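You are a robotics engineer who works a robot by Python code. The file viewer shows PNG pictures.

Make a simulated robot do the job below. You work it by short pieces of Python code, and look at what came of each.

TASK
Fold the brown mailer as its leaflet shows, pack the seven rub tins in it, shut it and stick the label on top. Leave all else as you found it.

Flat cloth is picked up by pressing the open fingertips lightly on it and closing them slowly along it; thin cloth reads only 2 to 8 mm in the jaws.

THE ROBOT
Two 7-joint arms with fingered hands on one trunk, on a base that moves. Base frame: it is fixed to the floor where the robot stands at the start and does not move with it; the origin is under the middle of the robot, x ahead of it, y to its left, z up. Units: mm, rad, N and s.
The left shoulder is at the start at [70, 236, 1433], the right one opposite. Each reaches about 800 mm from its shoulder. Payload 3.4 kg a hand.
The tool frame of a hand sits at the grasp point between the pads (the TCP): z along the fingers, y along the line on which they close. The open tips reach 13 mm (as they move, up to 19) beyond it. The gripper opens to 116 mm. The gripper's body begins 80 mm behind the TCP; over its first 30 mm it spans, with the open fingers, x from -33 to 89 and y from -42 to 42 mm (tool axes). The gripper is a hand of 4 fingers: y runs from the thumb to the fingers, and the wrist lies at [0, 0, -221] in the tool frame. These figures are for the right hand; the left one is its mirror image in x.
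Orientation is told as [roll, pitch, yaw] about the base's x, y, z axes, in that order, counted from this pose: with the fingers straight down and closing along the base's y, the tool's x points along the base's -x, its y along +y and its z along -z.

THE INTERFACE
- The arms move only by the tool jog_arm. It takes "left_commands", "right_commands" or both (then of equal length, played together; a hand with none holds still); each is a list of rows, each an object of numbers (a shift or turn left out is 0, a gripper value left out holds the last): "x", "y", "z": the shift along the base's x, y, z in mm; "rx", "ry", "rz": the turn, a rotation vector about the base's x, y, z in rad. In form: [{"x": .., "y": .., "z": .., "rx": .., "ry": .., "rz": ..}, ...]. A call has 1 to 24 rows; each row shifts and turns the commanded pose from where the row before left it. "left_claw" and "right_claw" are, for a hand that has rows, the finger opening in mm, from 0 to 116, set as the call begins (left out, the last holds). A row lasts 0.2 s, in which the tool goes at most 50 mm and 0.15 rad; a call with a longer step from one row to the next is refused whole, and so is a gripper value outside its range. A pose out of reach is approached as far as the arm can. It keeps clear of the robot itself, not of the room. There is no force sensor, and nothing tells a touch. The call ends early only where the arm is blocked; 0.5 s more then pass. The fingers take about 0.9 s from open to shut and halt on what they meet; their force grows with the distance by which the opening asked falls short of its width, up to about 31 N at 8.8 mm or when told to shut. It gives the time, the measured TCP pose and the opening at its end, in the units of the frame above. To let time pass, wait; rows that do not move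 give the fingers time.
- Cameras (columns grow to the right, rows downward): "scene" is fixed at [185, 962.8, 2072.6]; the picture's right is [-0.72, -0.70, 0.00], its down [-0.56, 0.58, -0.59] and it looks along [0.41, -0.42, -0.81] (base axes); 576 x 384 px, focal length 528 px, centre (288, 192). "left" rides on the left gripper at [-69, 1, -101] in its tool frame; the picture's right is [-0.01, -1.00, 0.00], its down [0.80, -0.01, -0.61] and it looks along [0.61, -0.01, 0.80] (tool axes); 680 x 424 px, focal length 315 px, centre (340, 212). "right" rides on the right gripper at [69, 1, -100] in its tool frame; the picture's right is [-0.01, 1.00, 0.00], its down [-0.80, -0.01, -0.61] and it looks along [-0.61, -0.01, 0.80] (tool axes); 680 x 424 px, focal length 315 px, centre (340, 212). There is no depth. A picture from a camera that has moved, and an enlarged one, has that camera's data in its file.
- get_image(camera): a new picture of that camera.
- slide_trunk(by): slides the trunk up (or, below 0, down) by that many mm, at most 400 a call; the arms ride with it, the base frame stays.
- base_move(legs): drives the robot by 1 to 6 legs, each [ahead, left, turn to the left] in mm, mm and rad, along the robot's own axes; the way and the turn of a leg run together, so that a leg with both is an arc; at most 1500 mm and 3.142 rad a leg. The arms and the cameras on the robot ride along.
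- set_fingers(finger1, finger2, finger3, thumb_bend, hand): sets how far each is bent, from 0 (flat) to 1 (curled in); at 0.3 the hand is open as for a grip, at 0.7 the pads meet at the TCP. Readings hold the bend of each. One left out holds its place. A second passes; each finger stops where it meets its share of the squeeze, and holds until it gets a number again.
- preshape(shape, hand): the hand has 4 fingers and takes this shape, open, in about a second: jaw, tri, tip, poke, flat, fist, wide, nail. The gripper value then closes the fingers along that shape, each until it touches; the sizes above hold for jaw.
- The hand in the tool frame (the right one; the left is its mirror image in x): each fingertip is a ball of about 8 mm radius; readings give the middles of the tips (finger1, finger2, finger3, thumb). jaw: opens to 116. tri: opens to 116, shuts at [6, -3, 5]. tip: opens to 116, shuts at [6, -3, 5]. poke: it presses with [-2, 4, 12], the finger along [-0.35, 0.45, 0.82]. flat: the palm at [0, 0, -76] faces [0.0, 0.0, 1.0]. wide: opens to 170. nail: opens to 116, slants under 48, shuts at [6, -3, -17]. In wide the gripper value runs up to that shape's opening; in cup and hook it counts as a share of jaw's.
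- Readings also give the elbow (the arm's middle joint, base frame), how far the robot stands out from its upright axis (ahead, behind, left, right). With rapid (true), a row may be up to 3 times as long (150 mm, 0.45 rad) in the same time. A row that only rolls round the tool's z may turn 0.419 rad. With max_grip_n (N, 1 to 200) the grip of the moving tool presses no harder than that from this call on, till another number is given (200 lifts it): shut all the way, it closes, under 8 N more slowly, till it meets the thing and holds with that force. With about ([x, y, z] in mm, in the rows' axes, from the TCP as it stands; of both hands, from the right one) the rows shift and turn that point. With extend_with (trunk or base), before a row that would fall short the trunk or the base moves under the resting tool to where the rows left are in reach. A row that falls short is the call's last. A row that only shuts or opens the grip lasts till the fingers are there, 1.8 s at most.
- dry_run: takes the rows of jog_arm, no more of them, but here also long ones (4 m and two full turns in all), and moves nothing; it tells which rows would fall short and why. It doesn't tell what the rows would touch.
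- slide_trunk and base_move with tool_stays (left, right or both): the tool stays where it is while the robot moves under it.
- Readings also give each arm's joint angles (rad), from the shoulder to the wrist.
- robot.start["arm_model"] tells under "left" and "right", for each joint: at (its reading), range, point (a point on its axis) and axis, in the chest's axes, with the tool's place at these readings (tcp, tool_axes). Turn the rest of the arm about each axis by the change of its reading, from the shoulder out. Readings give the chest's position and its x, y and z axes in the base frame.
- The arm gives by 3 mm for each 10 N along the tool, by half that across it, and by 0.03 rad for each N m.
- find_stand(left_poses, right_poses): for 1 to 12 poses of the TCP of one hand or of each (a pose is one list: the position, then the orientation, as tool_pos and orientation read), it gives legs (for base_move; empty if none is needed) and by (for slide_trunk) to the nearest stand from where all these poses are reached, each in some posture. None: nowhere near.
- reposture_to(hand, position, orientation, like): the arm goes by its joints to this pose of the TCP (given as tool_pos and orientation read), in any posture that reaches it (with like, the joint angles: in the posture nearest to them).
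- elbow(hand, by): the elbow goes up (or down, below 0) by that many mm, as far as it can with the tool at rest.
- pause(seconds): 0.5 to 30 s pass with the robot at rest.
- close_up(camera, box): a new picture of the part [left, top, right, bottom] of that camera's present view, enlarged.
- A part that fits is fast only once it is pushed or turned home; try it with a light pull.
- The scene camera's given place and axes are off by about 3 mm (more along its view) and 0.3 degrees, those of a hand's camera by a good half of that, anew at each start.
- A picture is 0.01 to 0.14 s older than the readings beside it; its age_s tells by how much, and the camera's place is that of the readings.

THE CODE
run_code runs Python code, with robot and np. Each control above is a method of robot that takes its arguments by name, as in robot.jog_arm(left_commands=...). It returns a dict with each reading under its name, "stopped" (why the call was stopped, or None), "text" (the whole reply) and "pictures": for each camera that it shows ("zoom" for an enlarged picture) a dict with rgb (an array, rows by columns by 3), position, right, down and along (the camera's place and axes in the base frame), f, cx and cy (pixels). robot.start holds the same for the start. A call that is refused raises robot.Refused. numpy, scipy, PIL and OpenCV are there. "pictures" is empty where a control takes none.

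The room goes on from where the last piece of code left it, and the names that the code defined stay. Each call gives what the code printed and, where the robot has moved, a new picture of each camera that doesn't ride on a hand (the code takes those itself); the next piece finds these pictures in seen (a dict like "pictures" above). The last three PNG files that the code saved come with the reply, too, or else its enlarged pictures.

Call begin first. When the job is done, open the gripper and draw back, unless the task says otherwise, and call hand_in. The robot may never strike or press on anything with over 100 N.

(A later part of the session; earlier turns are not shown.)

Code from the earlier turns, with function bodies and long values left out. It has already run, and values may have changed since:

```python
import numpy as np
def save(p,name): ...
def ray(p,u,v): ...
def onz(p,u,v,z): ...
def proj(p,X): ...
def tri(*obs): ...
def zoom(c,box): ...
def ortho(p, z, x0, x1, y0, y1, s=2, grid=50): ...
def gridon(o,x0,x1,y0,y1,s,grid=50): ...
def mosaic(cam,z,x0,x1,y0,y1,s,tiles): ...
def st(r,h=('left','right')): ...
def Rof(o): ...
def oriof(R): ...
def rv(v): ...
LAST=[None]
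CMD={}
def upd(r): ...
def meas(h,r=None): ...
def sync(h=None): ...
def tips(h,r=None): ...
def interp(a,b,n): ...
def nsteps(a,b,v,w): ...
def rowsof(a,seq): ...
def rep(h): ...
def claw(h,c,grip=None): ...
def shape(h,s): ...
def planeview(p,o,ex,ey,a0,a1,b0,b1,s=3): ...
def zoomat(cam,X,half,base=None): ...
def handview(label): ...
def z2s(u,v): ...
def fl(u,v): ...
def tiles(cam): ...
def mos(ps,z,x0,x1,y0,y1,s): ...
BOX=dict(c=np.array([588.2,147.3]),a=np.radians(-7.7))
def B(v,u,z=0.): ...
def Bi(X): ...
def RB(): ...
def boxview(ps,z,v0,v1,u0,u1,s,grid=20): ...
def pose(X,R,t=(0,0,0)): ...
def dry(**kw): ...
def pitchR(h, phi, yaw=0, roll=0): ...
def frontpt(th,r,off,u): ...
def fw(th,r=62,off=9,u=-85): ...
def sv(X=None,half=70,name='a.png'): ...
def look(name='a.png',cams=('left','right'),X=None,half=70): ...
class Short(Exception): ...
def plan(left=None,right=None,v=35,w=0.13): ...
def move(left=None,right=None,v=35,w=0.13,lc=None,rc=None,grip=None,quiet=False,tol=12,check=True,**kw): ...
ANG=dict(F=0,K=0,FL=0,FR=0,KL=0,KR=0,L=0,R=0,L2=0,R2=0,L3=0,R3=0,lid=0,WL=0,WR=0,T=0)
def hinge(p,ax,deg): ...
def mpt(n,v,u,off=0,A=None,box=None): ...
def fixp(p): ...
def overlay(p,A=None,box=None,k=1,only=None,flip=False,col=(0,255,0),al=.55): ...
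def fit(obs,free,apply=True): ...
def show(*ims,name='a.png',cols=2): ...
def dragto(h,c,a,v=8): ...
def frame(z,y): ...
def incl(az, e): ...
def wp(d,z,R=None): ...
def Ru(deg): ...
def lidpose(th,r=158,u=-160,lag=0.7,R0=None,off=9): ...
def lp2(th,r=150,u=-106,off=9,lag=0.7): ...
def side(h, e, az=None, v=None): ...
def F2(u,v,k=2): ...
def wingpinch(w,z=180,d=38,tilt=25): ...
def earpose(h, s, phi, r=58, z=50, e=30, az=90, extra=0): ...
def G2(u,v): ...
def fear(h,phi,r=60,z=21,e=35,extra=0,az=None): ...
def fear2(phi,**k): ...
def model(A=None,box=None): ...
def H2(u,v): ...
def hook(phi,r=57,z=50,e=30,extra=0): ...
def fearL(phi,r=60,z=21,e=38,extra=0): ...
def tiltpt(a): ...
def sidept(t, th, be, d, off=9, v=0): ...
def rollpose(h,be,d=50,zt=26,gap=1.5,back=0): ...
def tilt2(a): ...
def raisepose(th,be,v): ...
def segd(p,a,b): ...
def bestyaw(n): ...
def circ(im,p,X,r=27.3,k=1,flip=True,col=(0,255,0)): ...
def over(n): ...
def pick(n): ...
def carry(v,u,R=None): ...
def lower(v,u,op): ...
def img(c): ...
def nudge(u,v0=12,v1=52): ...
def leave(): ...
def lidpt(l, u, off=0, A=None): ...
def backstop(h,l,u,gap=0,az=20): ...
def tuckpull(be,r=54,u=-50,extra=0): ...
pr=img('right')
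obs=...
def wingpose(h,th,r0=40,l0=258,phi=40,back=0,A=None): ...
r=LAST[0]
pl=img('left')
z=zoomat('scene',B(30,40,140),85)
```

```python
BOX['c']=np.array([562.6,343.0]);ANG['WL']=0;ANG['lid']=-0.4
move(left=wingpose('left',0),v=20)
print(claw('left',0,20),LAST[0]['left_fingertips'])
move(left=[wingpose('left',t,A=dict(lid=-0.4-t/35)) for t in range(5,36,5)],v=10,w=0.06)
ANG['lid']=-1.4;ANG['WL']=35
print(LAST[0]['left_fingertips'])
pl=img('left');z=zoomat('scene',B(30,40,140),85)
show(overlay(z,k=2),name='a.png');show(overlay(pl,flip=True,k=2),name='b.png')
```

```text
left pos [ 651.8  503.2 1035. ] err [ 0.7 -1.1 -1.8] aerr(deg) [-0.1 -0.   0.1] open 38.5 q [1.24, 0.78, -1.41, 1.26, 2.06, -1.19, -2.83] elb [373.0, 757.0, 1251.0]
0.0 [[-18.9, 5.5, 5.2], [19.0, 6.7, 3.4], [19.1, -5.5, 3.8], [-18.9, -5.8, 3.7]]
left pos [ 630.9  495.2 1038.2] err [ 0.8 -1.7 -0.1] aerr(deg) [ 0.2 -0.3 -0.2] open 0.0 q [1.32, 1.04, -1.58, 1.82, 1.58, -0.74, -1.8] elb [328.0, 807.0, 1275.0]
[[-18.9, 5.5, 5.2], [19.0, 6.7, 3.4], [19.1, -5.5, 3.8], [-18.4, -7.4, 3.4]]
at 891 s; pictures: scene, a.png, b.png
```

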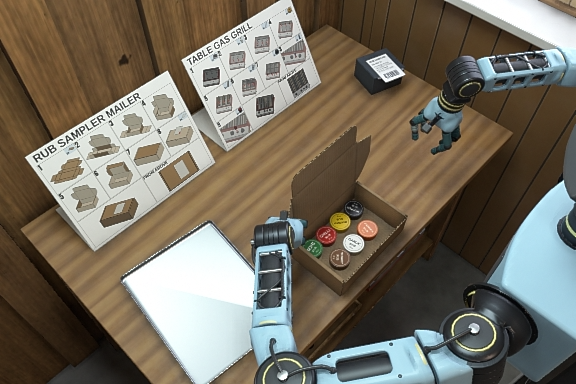

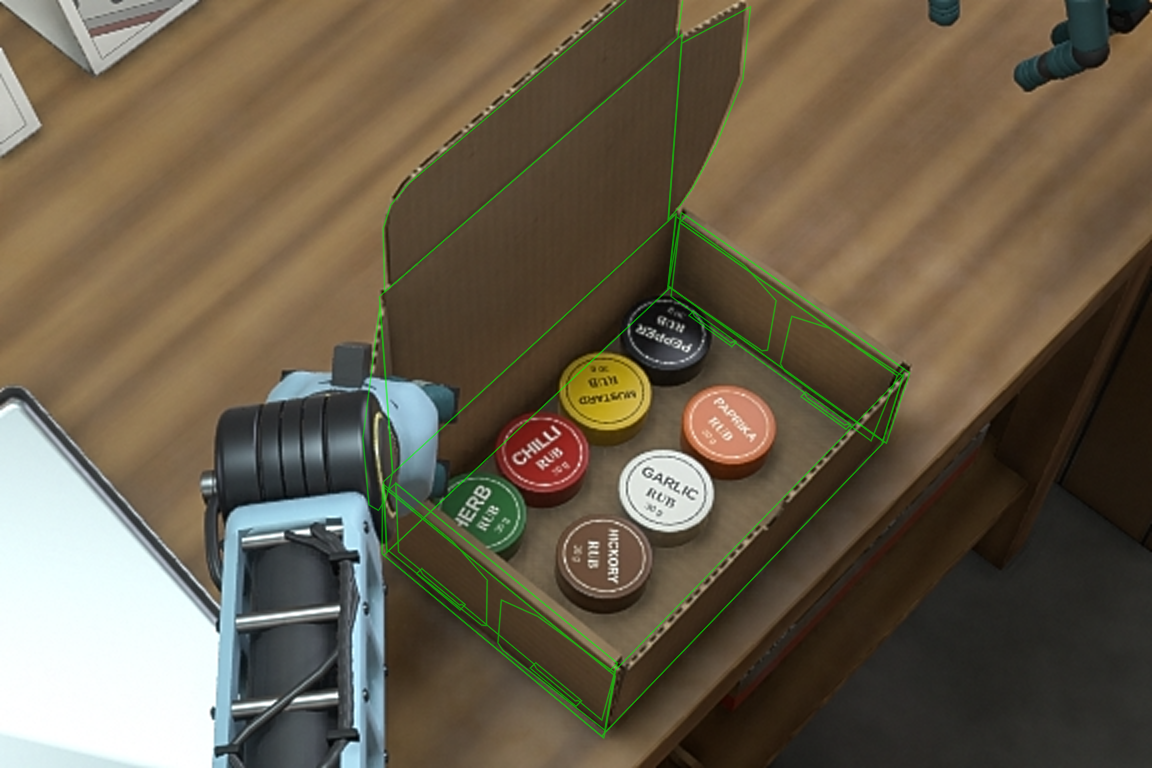

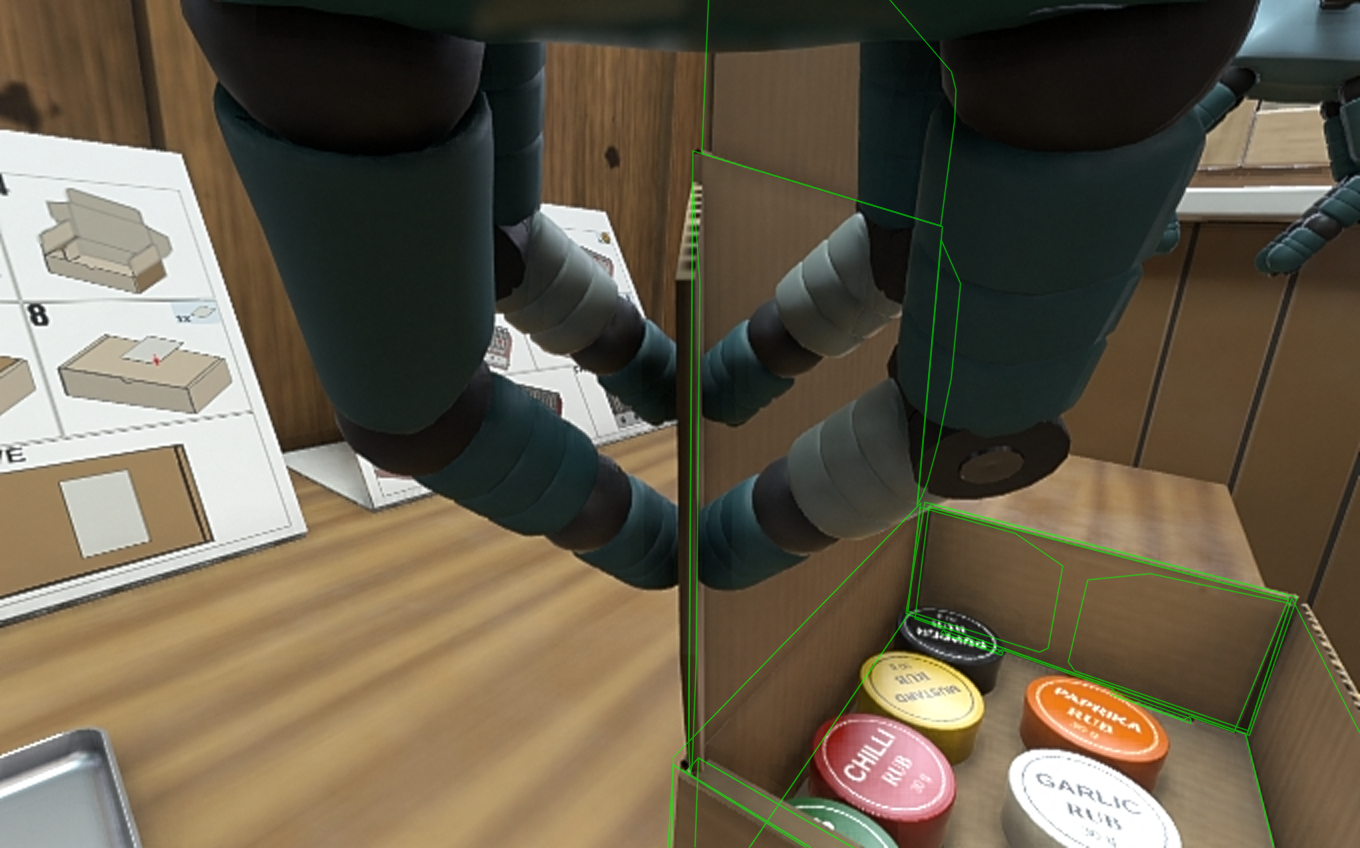

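```python
move(left=[wingpose('left',t) for t in list(range(40,116,5))+[118]],v=10,w=0.09)
ANG['WL']=118
print(LAST[0]['left_fingertips'])
pl=img('left');pr=img('right');z=zoomat('scene',B(30,40,140),85)
show(overlay(z,k=2),name='a.png');show(overlay(pl,flip=True,k=2),name='b.png')
```

```text
left pos [ 618.8  444.5 1039.3] err [ 0.5 -0.7  0.2] aerr(deg) [ 0.3 -0.1 -0.2] open 0.0 q [1.26, 0.42, -1.54, 1.8, 0.66, -1.76, 0.25] elb [418.0, 669.0, 1234.0]
[[-18.2, 5.2, 5.3], [19.0, 6.7, 3.4], [19.1, -5.5, 3.8], [-18.4, -7.4, 3.4]]
at 896 s; pictures: scene, a.png, b.png
```

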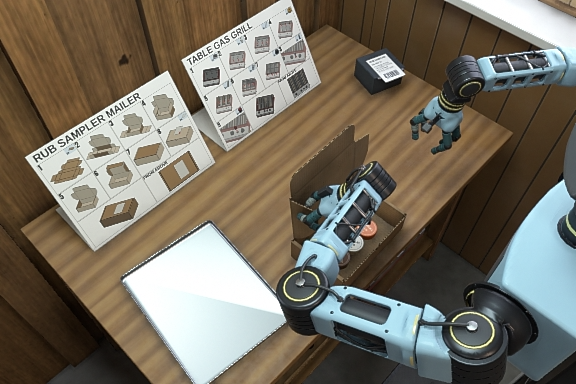

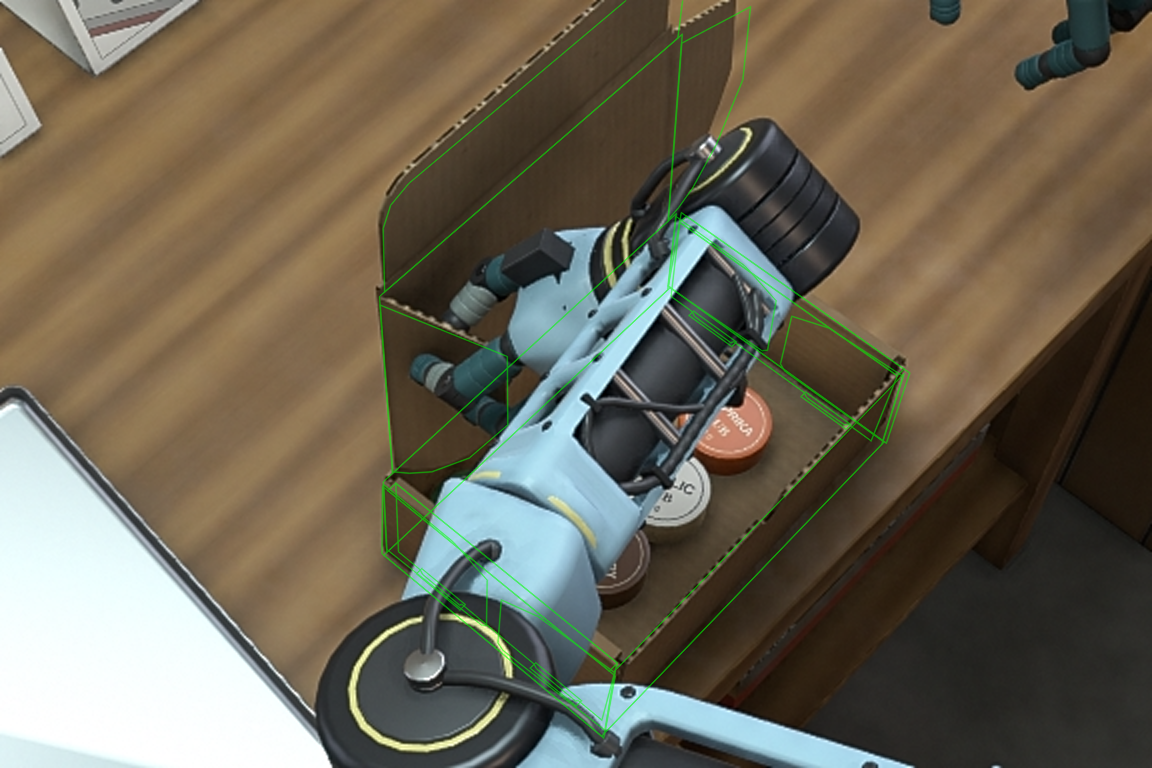

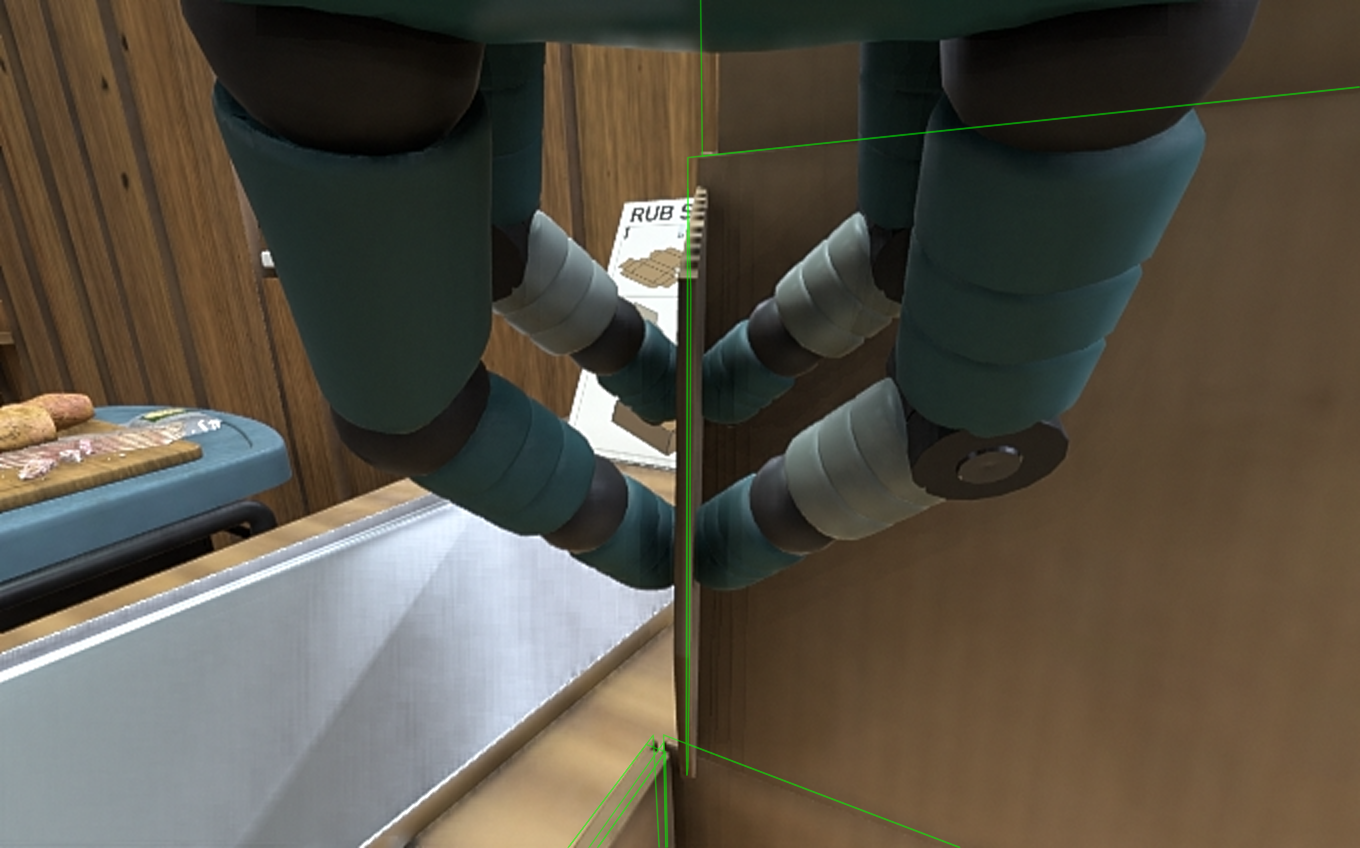

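```python
upd(robot.pause(seconds=10))
move(left=[wingpose('left',t) for t in (112,106,100)],v=10,w=0.06)
print(claw('left',40))
upd(robot.pause(seconds=1.5))
ANG['WL']=95
pl=img('left');pr=img('right');z=zoomat('scene',B(30,40,140),85)
show(overlay(z,k=2),name='a.png');show(overlay(pl,flip=True,k=2),name='b.png')
```

```text
left pos [ 614.6  456.1 1040.7] err [ 0.5 -0.9  1.3] aerr(deg) [ 0.3 -0.1 -0. ] open 0.0 q [1.27, 0.63, -1.57, 2.0, 0.64, -1.53, 0.02] elb [399.0, 723.0, 1244.0]
40.9
at 911 s; pictures: scene, a.png, b.png
```

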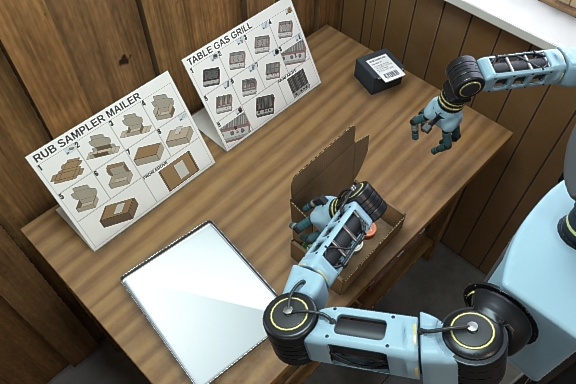

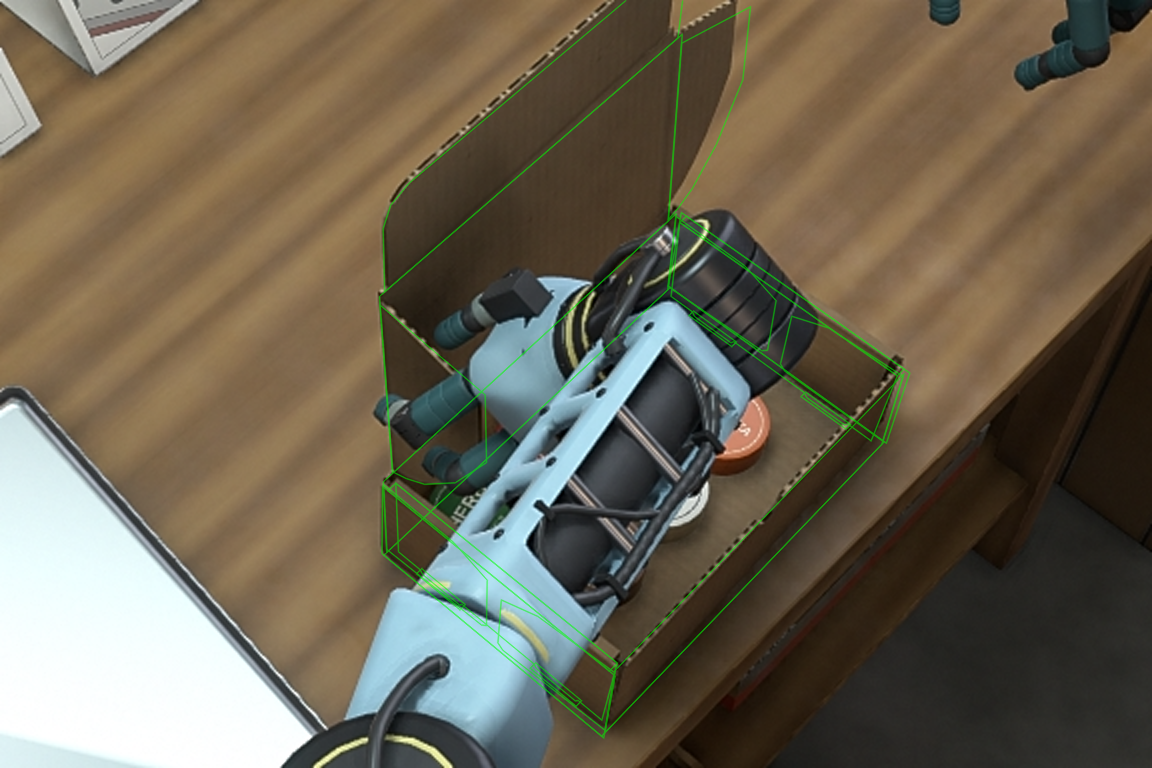

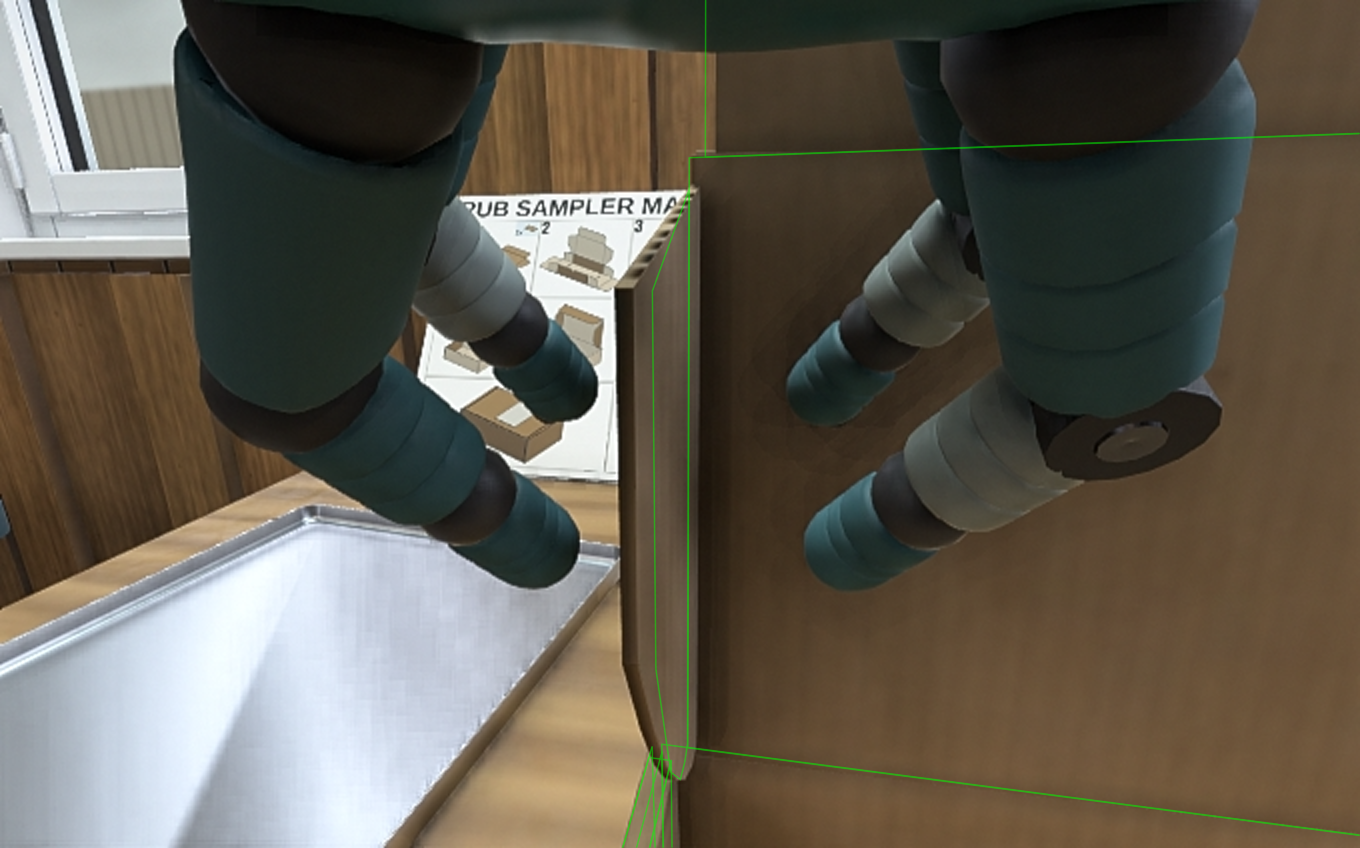

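```python
obs=[(z,(900/2,357/2),'F',(-157.6,-127.9)),(z,(675/2,206/2),'R',(83.5,-206.3)),(z,(385/2,481/2),'L',(83.5,206.3)),(z,(617/2,667/2),'F',(-157.6,127.9)),
 (z,(380/2,292/2),'lid',(317,120.3)),(z,(733/2,0/2),'WR',(287,-186)),
 (pl,F2(624,289),'WL',(287,186)),(pl,F2(630,662),'WL',(226.5,186)),(pl,F2(693,189),'WL',(310,120.3))]
fit(obs,['x','y','a','lid','WL'],apply=True)
show(overlay(z,k=2),name='a.png');show(overlay(pl,flip=True,k=2),name='b.png')
```

```text
{'x': np.float64(566.7), 'y': np.float64(339.8), 'a': np.float64(2.2), 'lid': np.float64(-1.9), 'WL': np.float64(88.7)} res mm [-0.6  2.1 -1.4 -0.7 -1.   1.9  2.  -2.2 -1.3  0.7  2.5 -1.5  0.1  0.3 -0.1  0.5 -0.1 -0.3]
at 911 s; pictures: a.png, b.png
```

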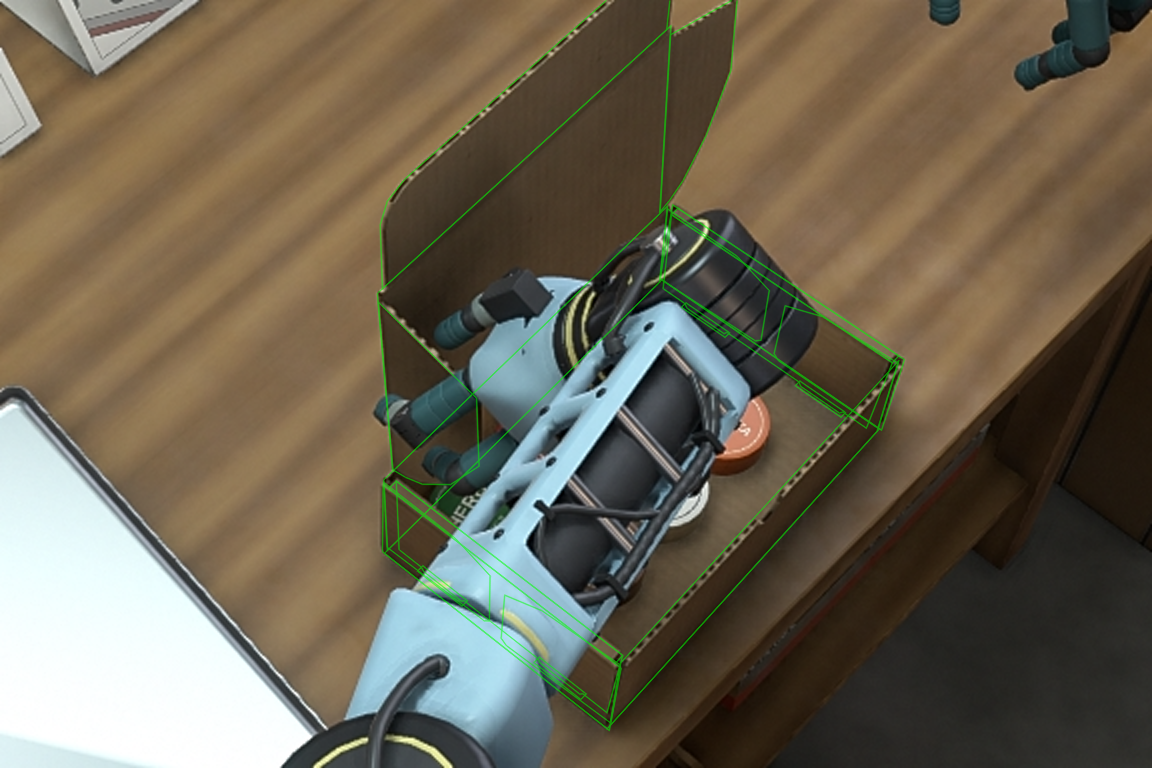

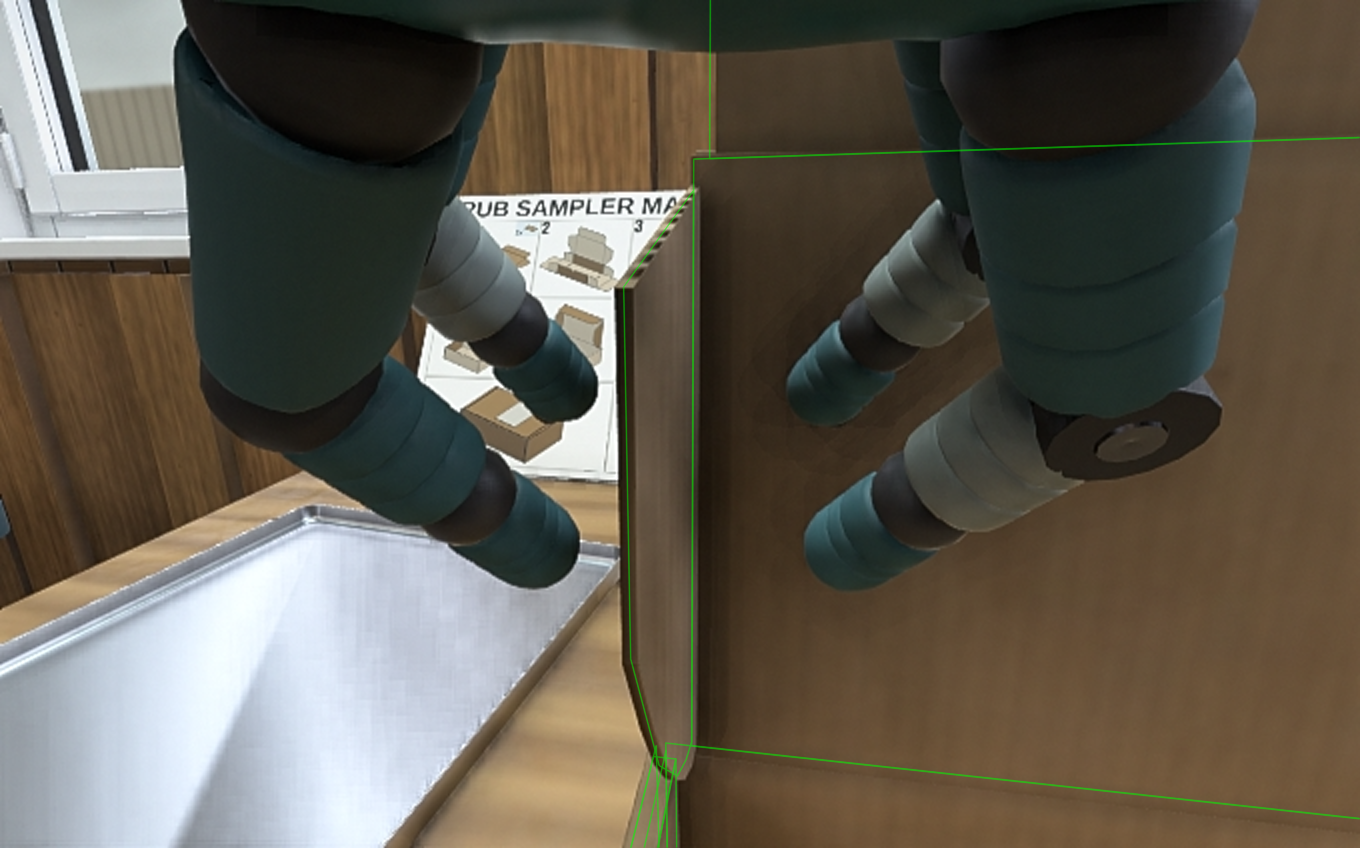

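```python
move(left=wingpose('left',90),v=10,w=0.06)
print(claw('left',0,20))
move(left=[wingpose('left',t) for t in list(range(95,121,5))+[122]],v=10,w=0.09)
upd(robot.pause(seconds=7))
z0=zoomat('scene',B(30,40,140),85)
move(left=[wingpose('left',t) for t in (115,108,102,98)],v=10,w=0.06)
print(claw('left',40))
upd(robot.pause(seconds=1.5))
ANG['WL']=93
pl=img('left');z=zoomat('scene',B(30,40,140),85)
show(overlay(z,k=2),name='a.png');show(overlay(pl,flip=True,k=2),name='b.png')
```

```text
left pos [ 616.   462.1 1038.9] err [ 0.9  0.1 -0.8] aerr(deg) [ 0.4 -0.3  0.3] open 40.9 q [1.28, 0.71, -1.58, 2.04, 0.65, -1.4, -0.11] elb [386.0, 740.0, 1254.0]
4.6
left pos [ 623.   440.3 1039.2] err [ 1.  -0.8 -0. ] aerr(deg) [0.3 0.2 0.1] open 4.5 q [1.24, 0.35, -1.52, 1.71, 0.67, -1.81, 0.3] elb [423.0, 652.0, 1232.0]
left pos [ 615.6  455.1 1039.2] err [-0.1 -1.4 -0.4] aerr(deg) [ 0.2 -0.1  0.1] open 4.5 q [1.28, 0.63, -1.57, 1.99, 0.65, -1.52, 0.01] elb [398.0, 722.0, 1246.0]
40.1
at 928 s; pictures: scene, a.png, b.png
```

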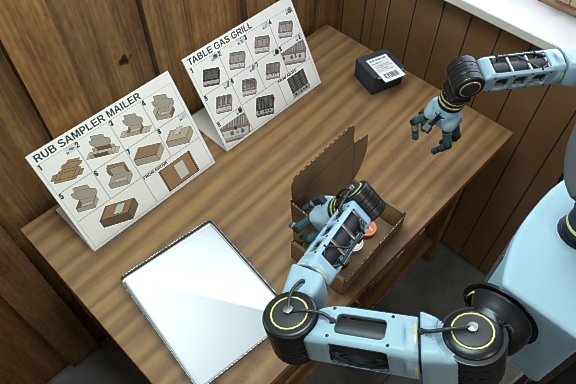

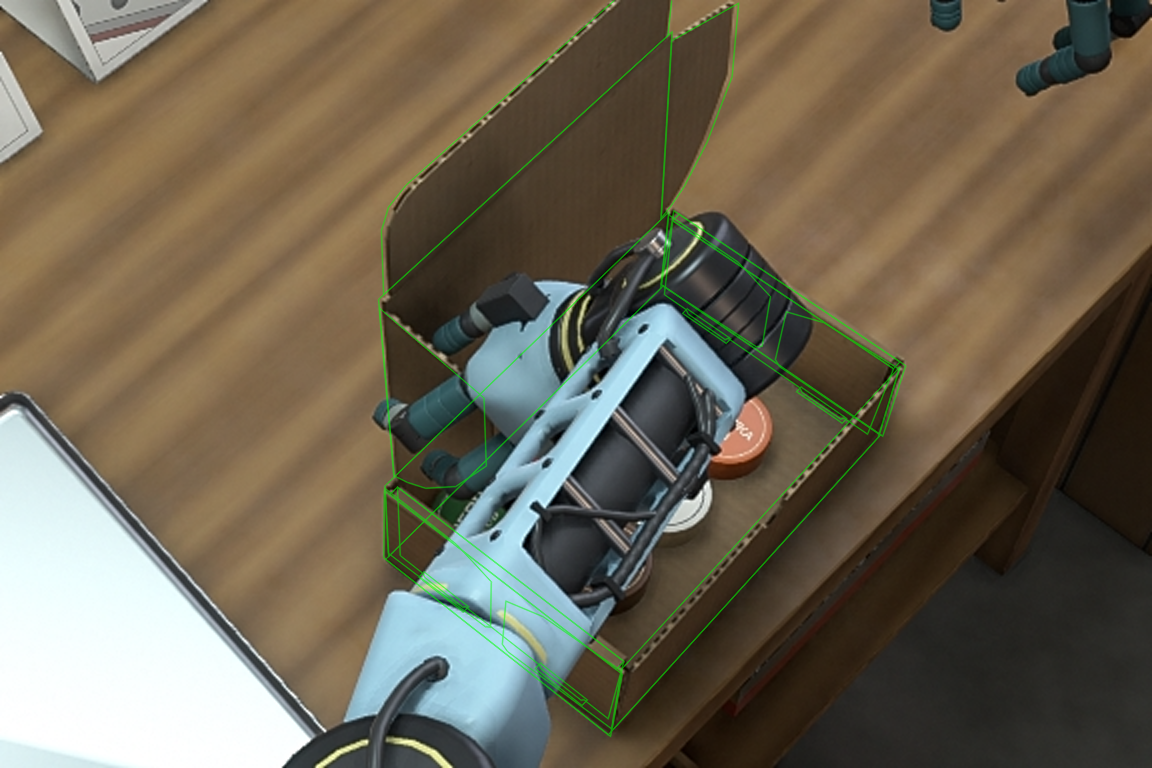

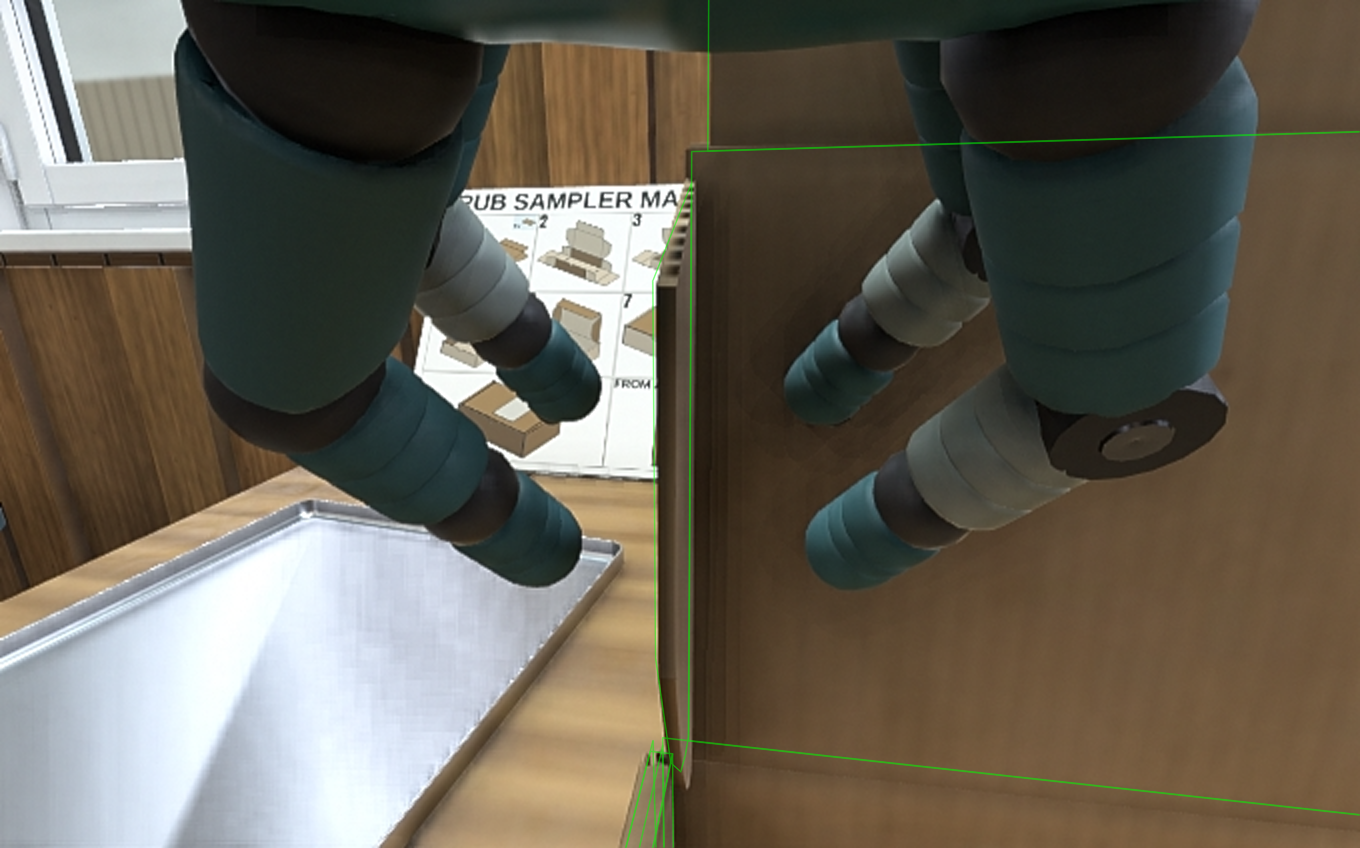

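```python
ANG['WL']=95
move(left=wingpose('left',98,back=80),v=20)
move(left=(B(-60,230,270),pitchR('left',35,-20)),v=30,w=0.1)
ANG['WR']=-1
move(right=[wingpose('right',0,back=75)],rc=40,v=25,w=0.1)
pr=img('right');z=zoomat('scene',B(30,-30,140),85)
show(overlay(z,k=2),name='a.png');show(overlay(pr,flip=True,k=2),name='b.png')
```

```text
left pos [ 571.   446.7 1103.9] err [ 1.1 -0.9 -0.7] aerr(deg) [ 0.1 -0.2  0. ] open 40.2 q [1.35, 0.64, -1.47, 2.19, 0.78, -1.73, 0.07] elb [400.0, 725.0, 1263.0]
DRY: left hand would fall short: row 4, 5 (row 4: joint 4 at its end (1 is at the shoulder); short by 28.0 mm and 0.087 rad; the last pose is in reach with the trunk moved by -150.0 mm; with extend_with the robot looks for a place from which the rows are in reach)
left fingertips at the last pose, as now bent (base frame): [[477.0, 544.0, 1115.0], [507.0, 535.0, 1137.0], [524.0, 588.0, 1136.0], [495.0, 597.0, 1116.0]]
Traceback (most recent call last):
  File "code130", line 3, in <module>
    move(left=(B(-60,230,270),pitchR('left',35,-20)),v=30,w=0.1)
    ~~~~^^^^^^^^^^^^^^^^^^^^^^^^^^^^^^^^^^^^^^^^^^^^^^^^^^^^^^^^
  File "code19", line 29, in move
    print('DRY:',t[:900]);raise Short()
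                          ^^^^^^^^^^^^^
Short
at 929 s; pictures: scene
```

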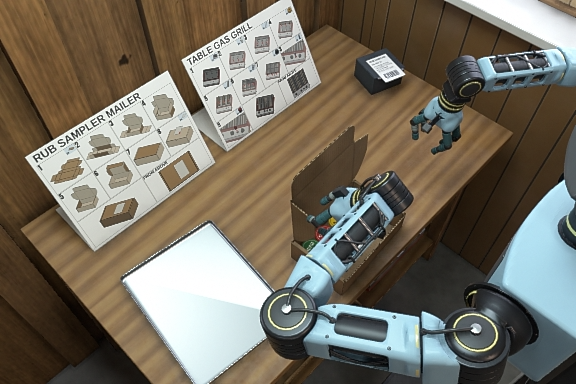

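```python
move(left=[(B(-5,170,255),pitchR('left',30,-10)),(B(0,260,250),pitchR('left',25,-30))],v=30,w=0.1)
ANG['WR']=-1
move(right=[wingpose('right',0,back=75)],rc=40,v=25,w=0.1)
pr=img('right');z=zoomat('scene',B(30,-30,140),85)
show(overlay(z,k=2),name='a.png');show(overlay(pr,flip=True,k=2),name='b.png')
```

```text
left pos [ 557.9  600.2 1110.8] err [1.1 0.6 0.8] aerr(deg) [-0.2 -0.4  0.3] open 40.2 q [1.34, 1.4, -1.34, 2.24, 1.37, -1.18, -1.18] elb [247.0, 848.0, 1307.0]
right pos [ 672.3  135.3 1093.2] err [ 0.5  0.2 -0.7] aerr(deg) [ 0.3  0.5 -0. ] open 41.4 q [1.39, 0.74, -1.42, 0.99, 2.15, -1.46, -2.97] elb [386.0, -54.0, 1281.0]
at 939 s; pictures: scene, a.png, b.png
```

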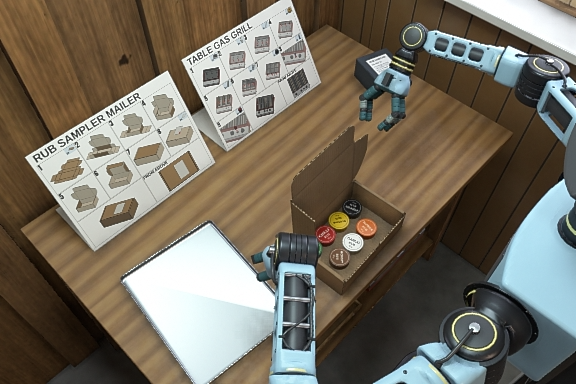

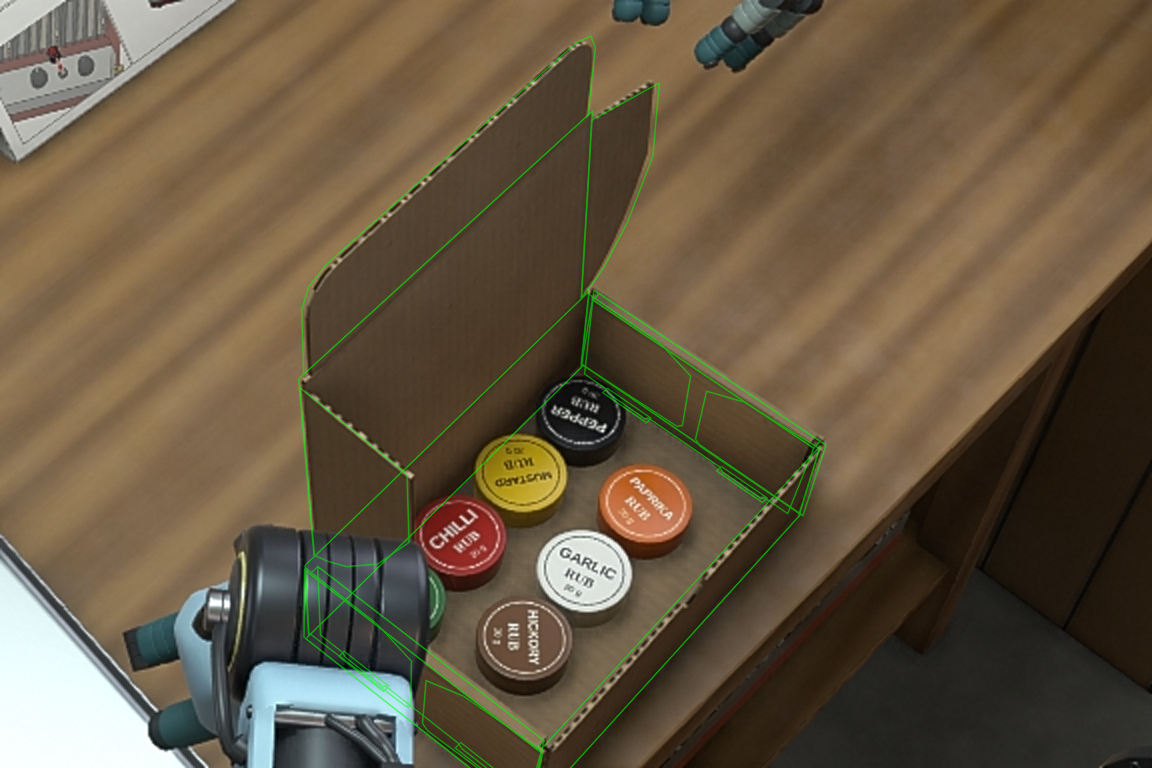

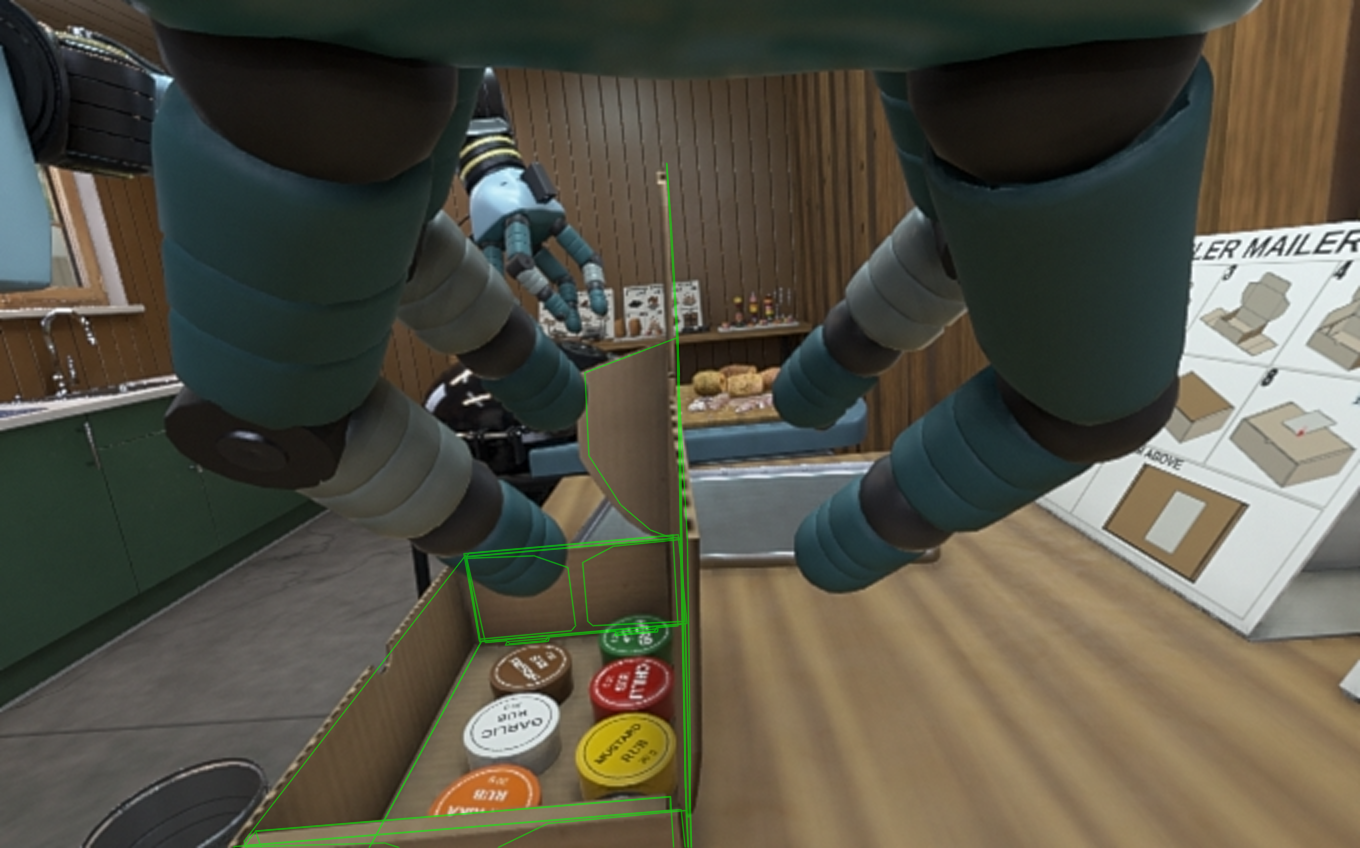

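```python
ANG['lid']=-1.6
move(right=wingpose('right',-2),v=20)
print(claw('right',0,20),LAST[0]['right_fingertips'])
move(right=[wingpose('right',t) for t in range(5,61,5)],v=10,w=0.08)
ANG['WR']=60
z0=zoomat('scene',B(30,-30,140),85);p0=img('right');o0=overlay(z0);o1=overlay(p0,flip=True)
move(right=[wingpose('right',t) for t in list(range(65,121,5))+[122]],v=10,w=0.09)
ANG['WR']=122
pr=img('right');z=zoomat('scene',B(30,-30,140),85)
show(o0,o1,overlay(z),overlay(pr,flip=True),name='a.png')
```

```text
right pos [ 666.7  182.5 1035.6] err [ 0.1 -0.7 -1. ] aerr(deg) [ 0.1 -0.1 -0.4] open 41.4 q [1.33, 0.67, -1.5, 1.02, 2.17, -1.31, -2.99] elb [396.0, -37.0, 1257.0]
2.6 [[19.3, 5.8, 4.2], [-18.8, 6.4, 3.8], [-18.3, -6.0, 3.2], [18.8, -7.0, 2.6]]
right pos [ 630.2  201.  1038.4] err [ 0.3 -0.8 -0.7] aerr(deg) [ 0.1 -0.1  0.1] open 3.0 q [1.44, 1.02, -1.73, 1.98, 1.07, -0.77, -0.97] elb [334.0, -108.0, 1293.0]
right pos [ 628.7  242.8 1039.1] err [-0.3 -0.2  0. ] aerr(deg) [-0.3  0.2  0.1] open 3.1 q [1.35, 0.42, -1.63, 1.77, 0.75, -1.7, 0.28] elb [422.0, 25.0, 1256.0]
at 952 s; pictures: scene, a.png
```

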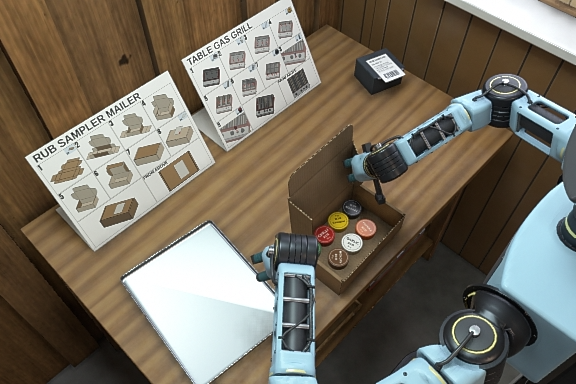

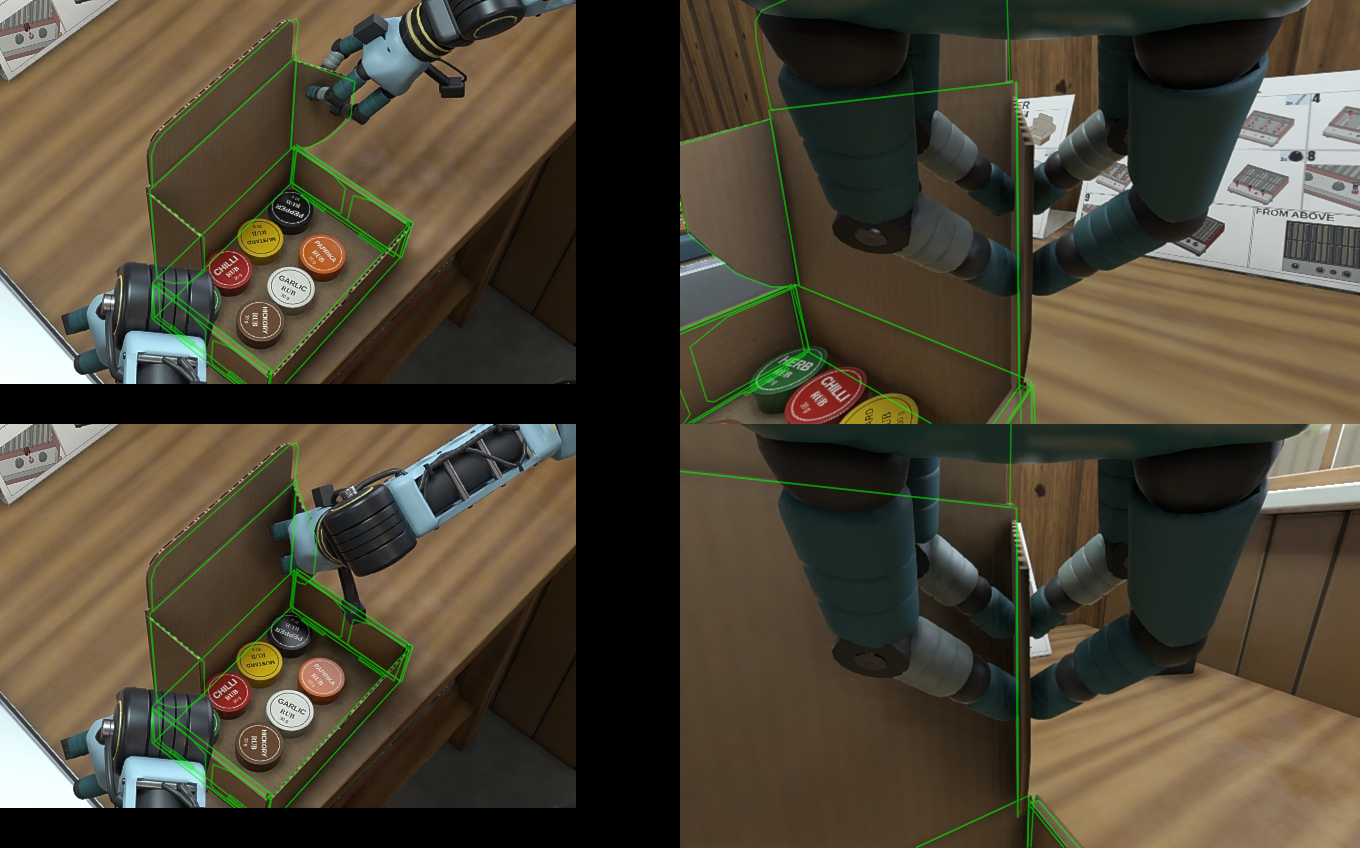

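```python
upd(robot.pause(seconds=11))
move(right=[wingpose('right',t) for t in (115,108,102,98)],v=10,w=0.06)
print(claw('right',40))
upd(robot.pause(seconds=1.5))
ANG['WR']=94
pr=img('right');z=zoomat('scene',B(30,-30,140),85)
show(overlay(z,k=2),name='a.png');show(overlay(pr,flip=True,k=2),name='b.png')
```

```text
right pos [ 623.5  226.9 1038.2] err [-0.5 -0.2 -1.3] aerr(deg) [-0.3  0.1 -0.2] open 3.3 q [1.38, 0.7, -1.68, 2.0, 0.71, -1.38, -0.04] elb [393.0, -43.0, 1268.0]
39.0
at 968 s; pictures: scene, a.png, b.png
```

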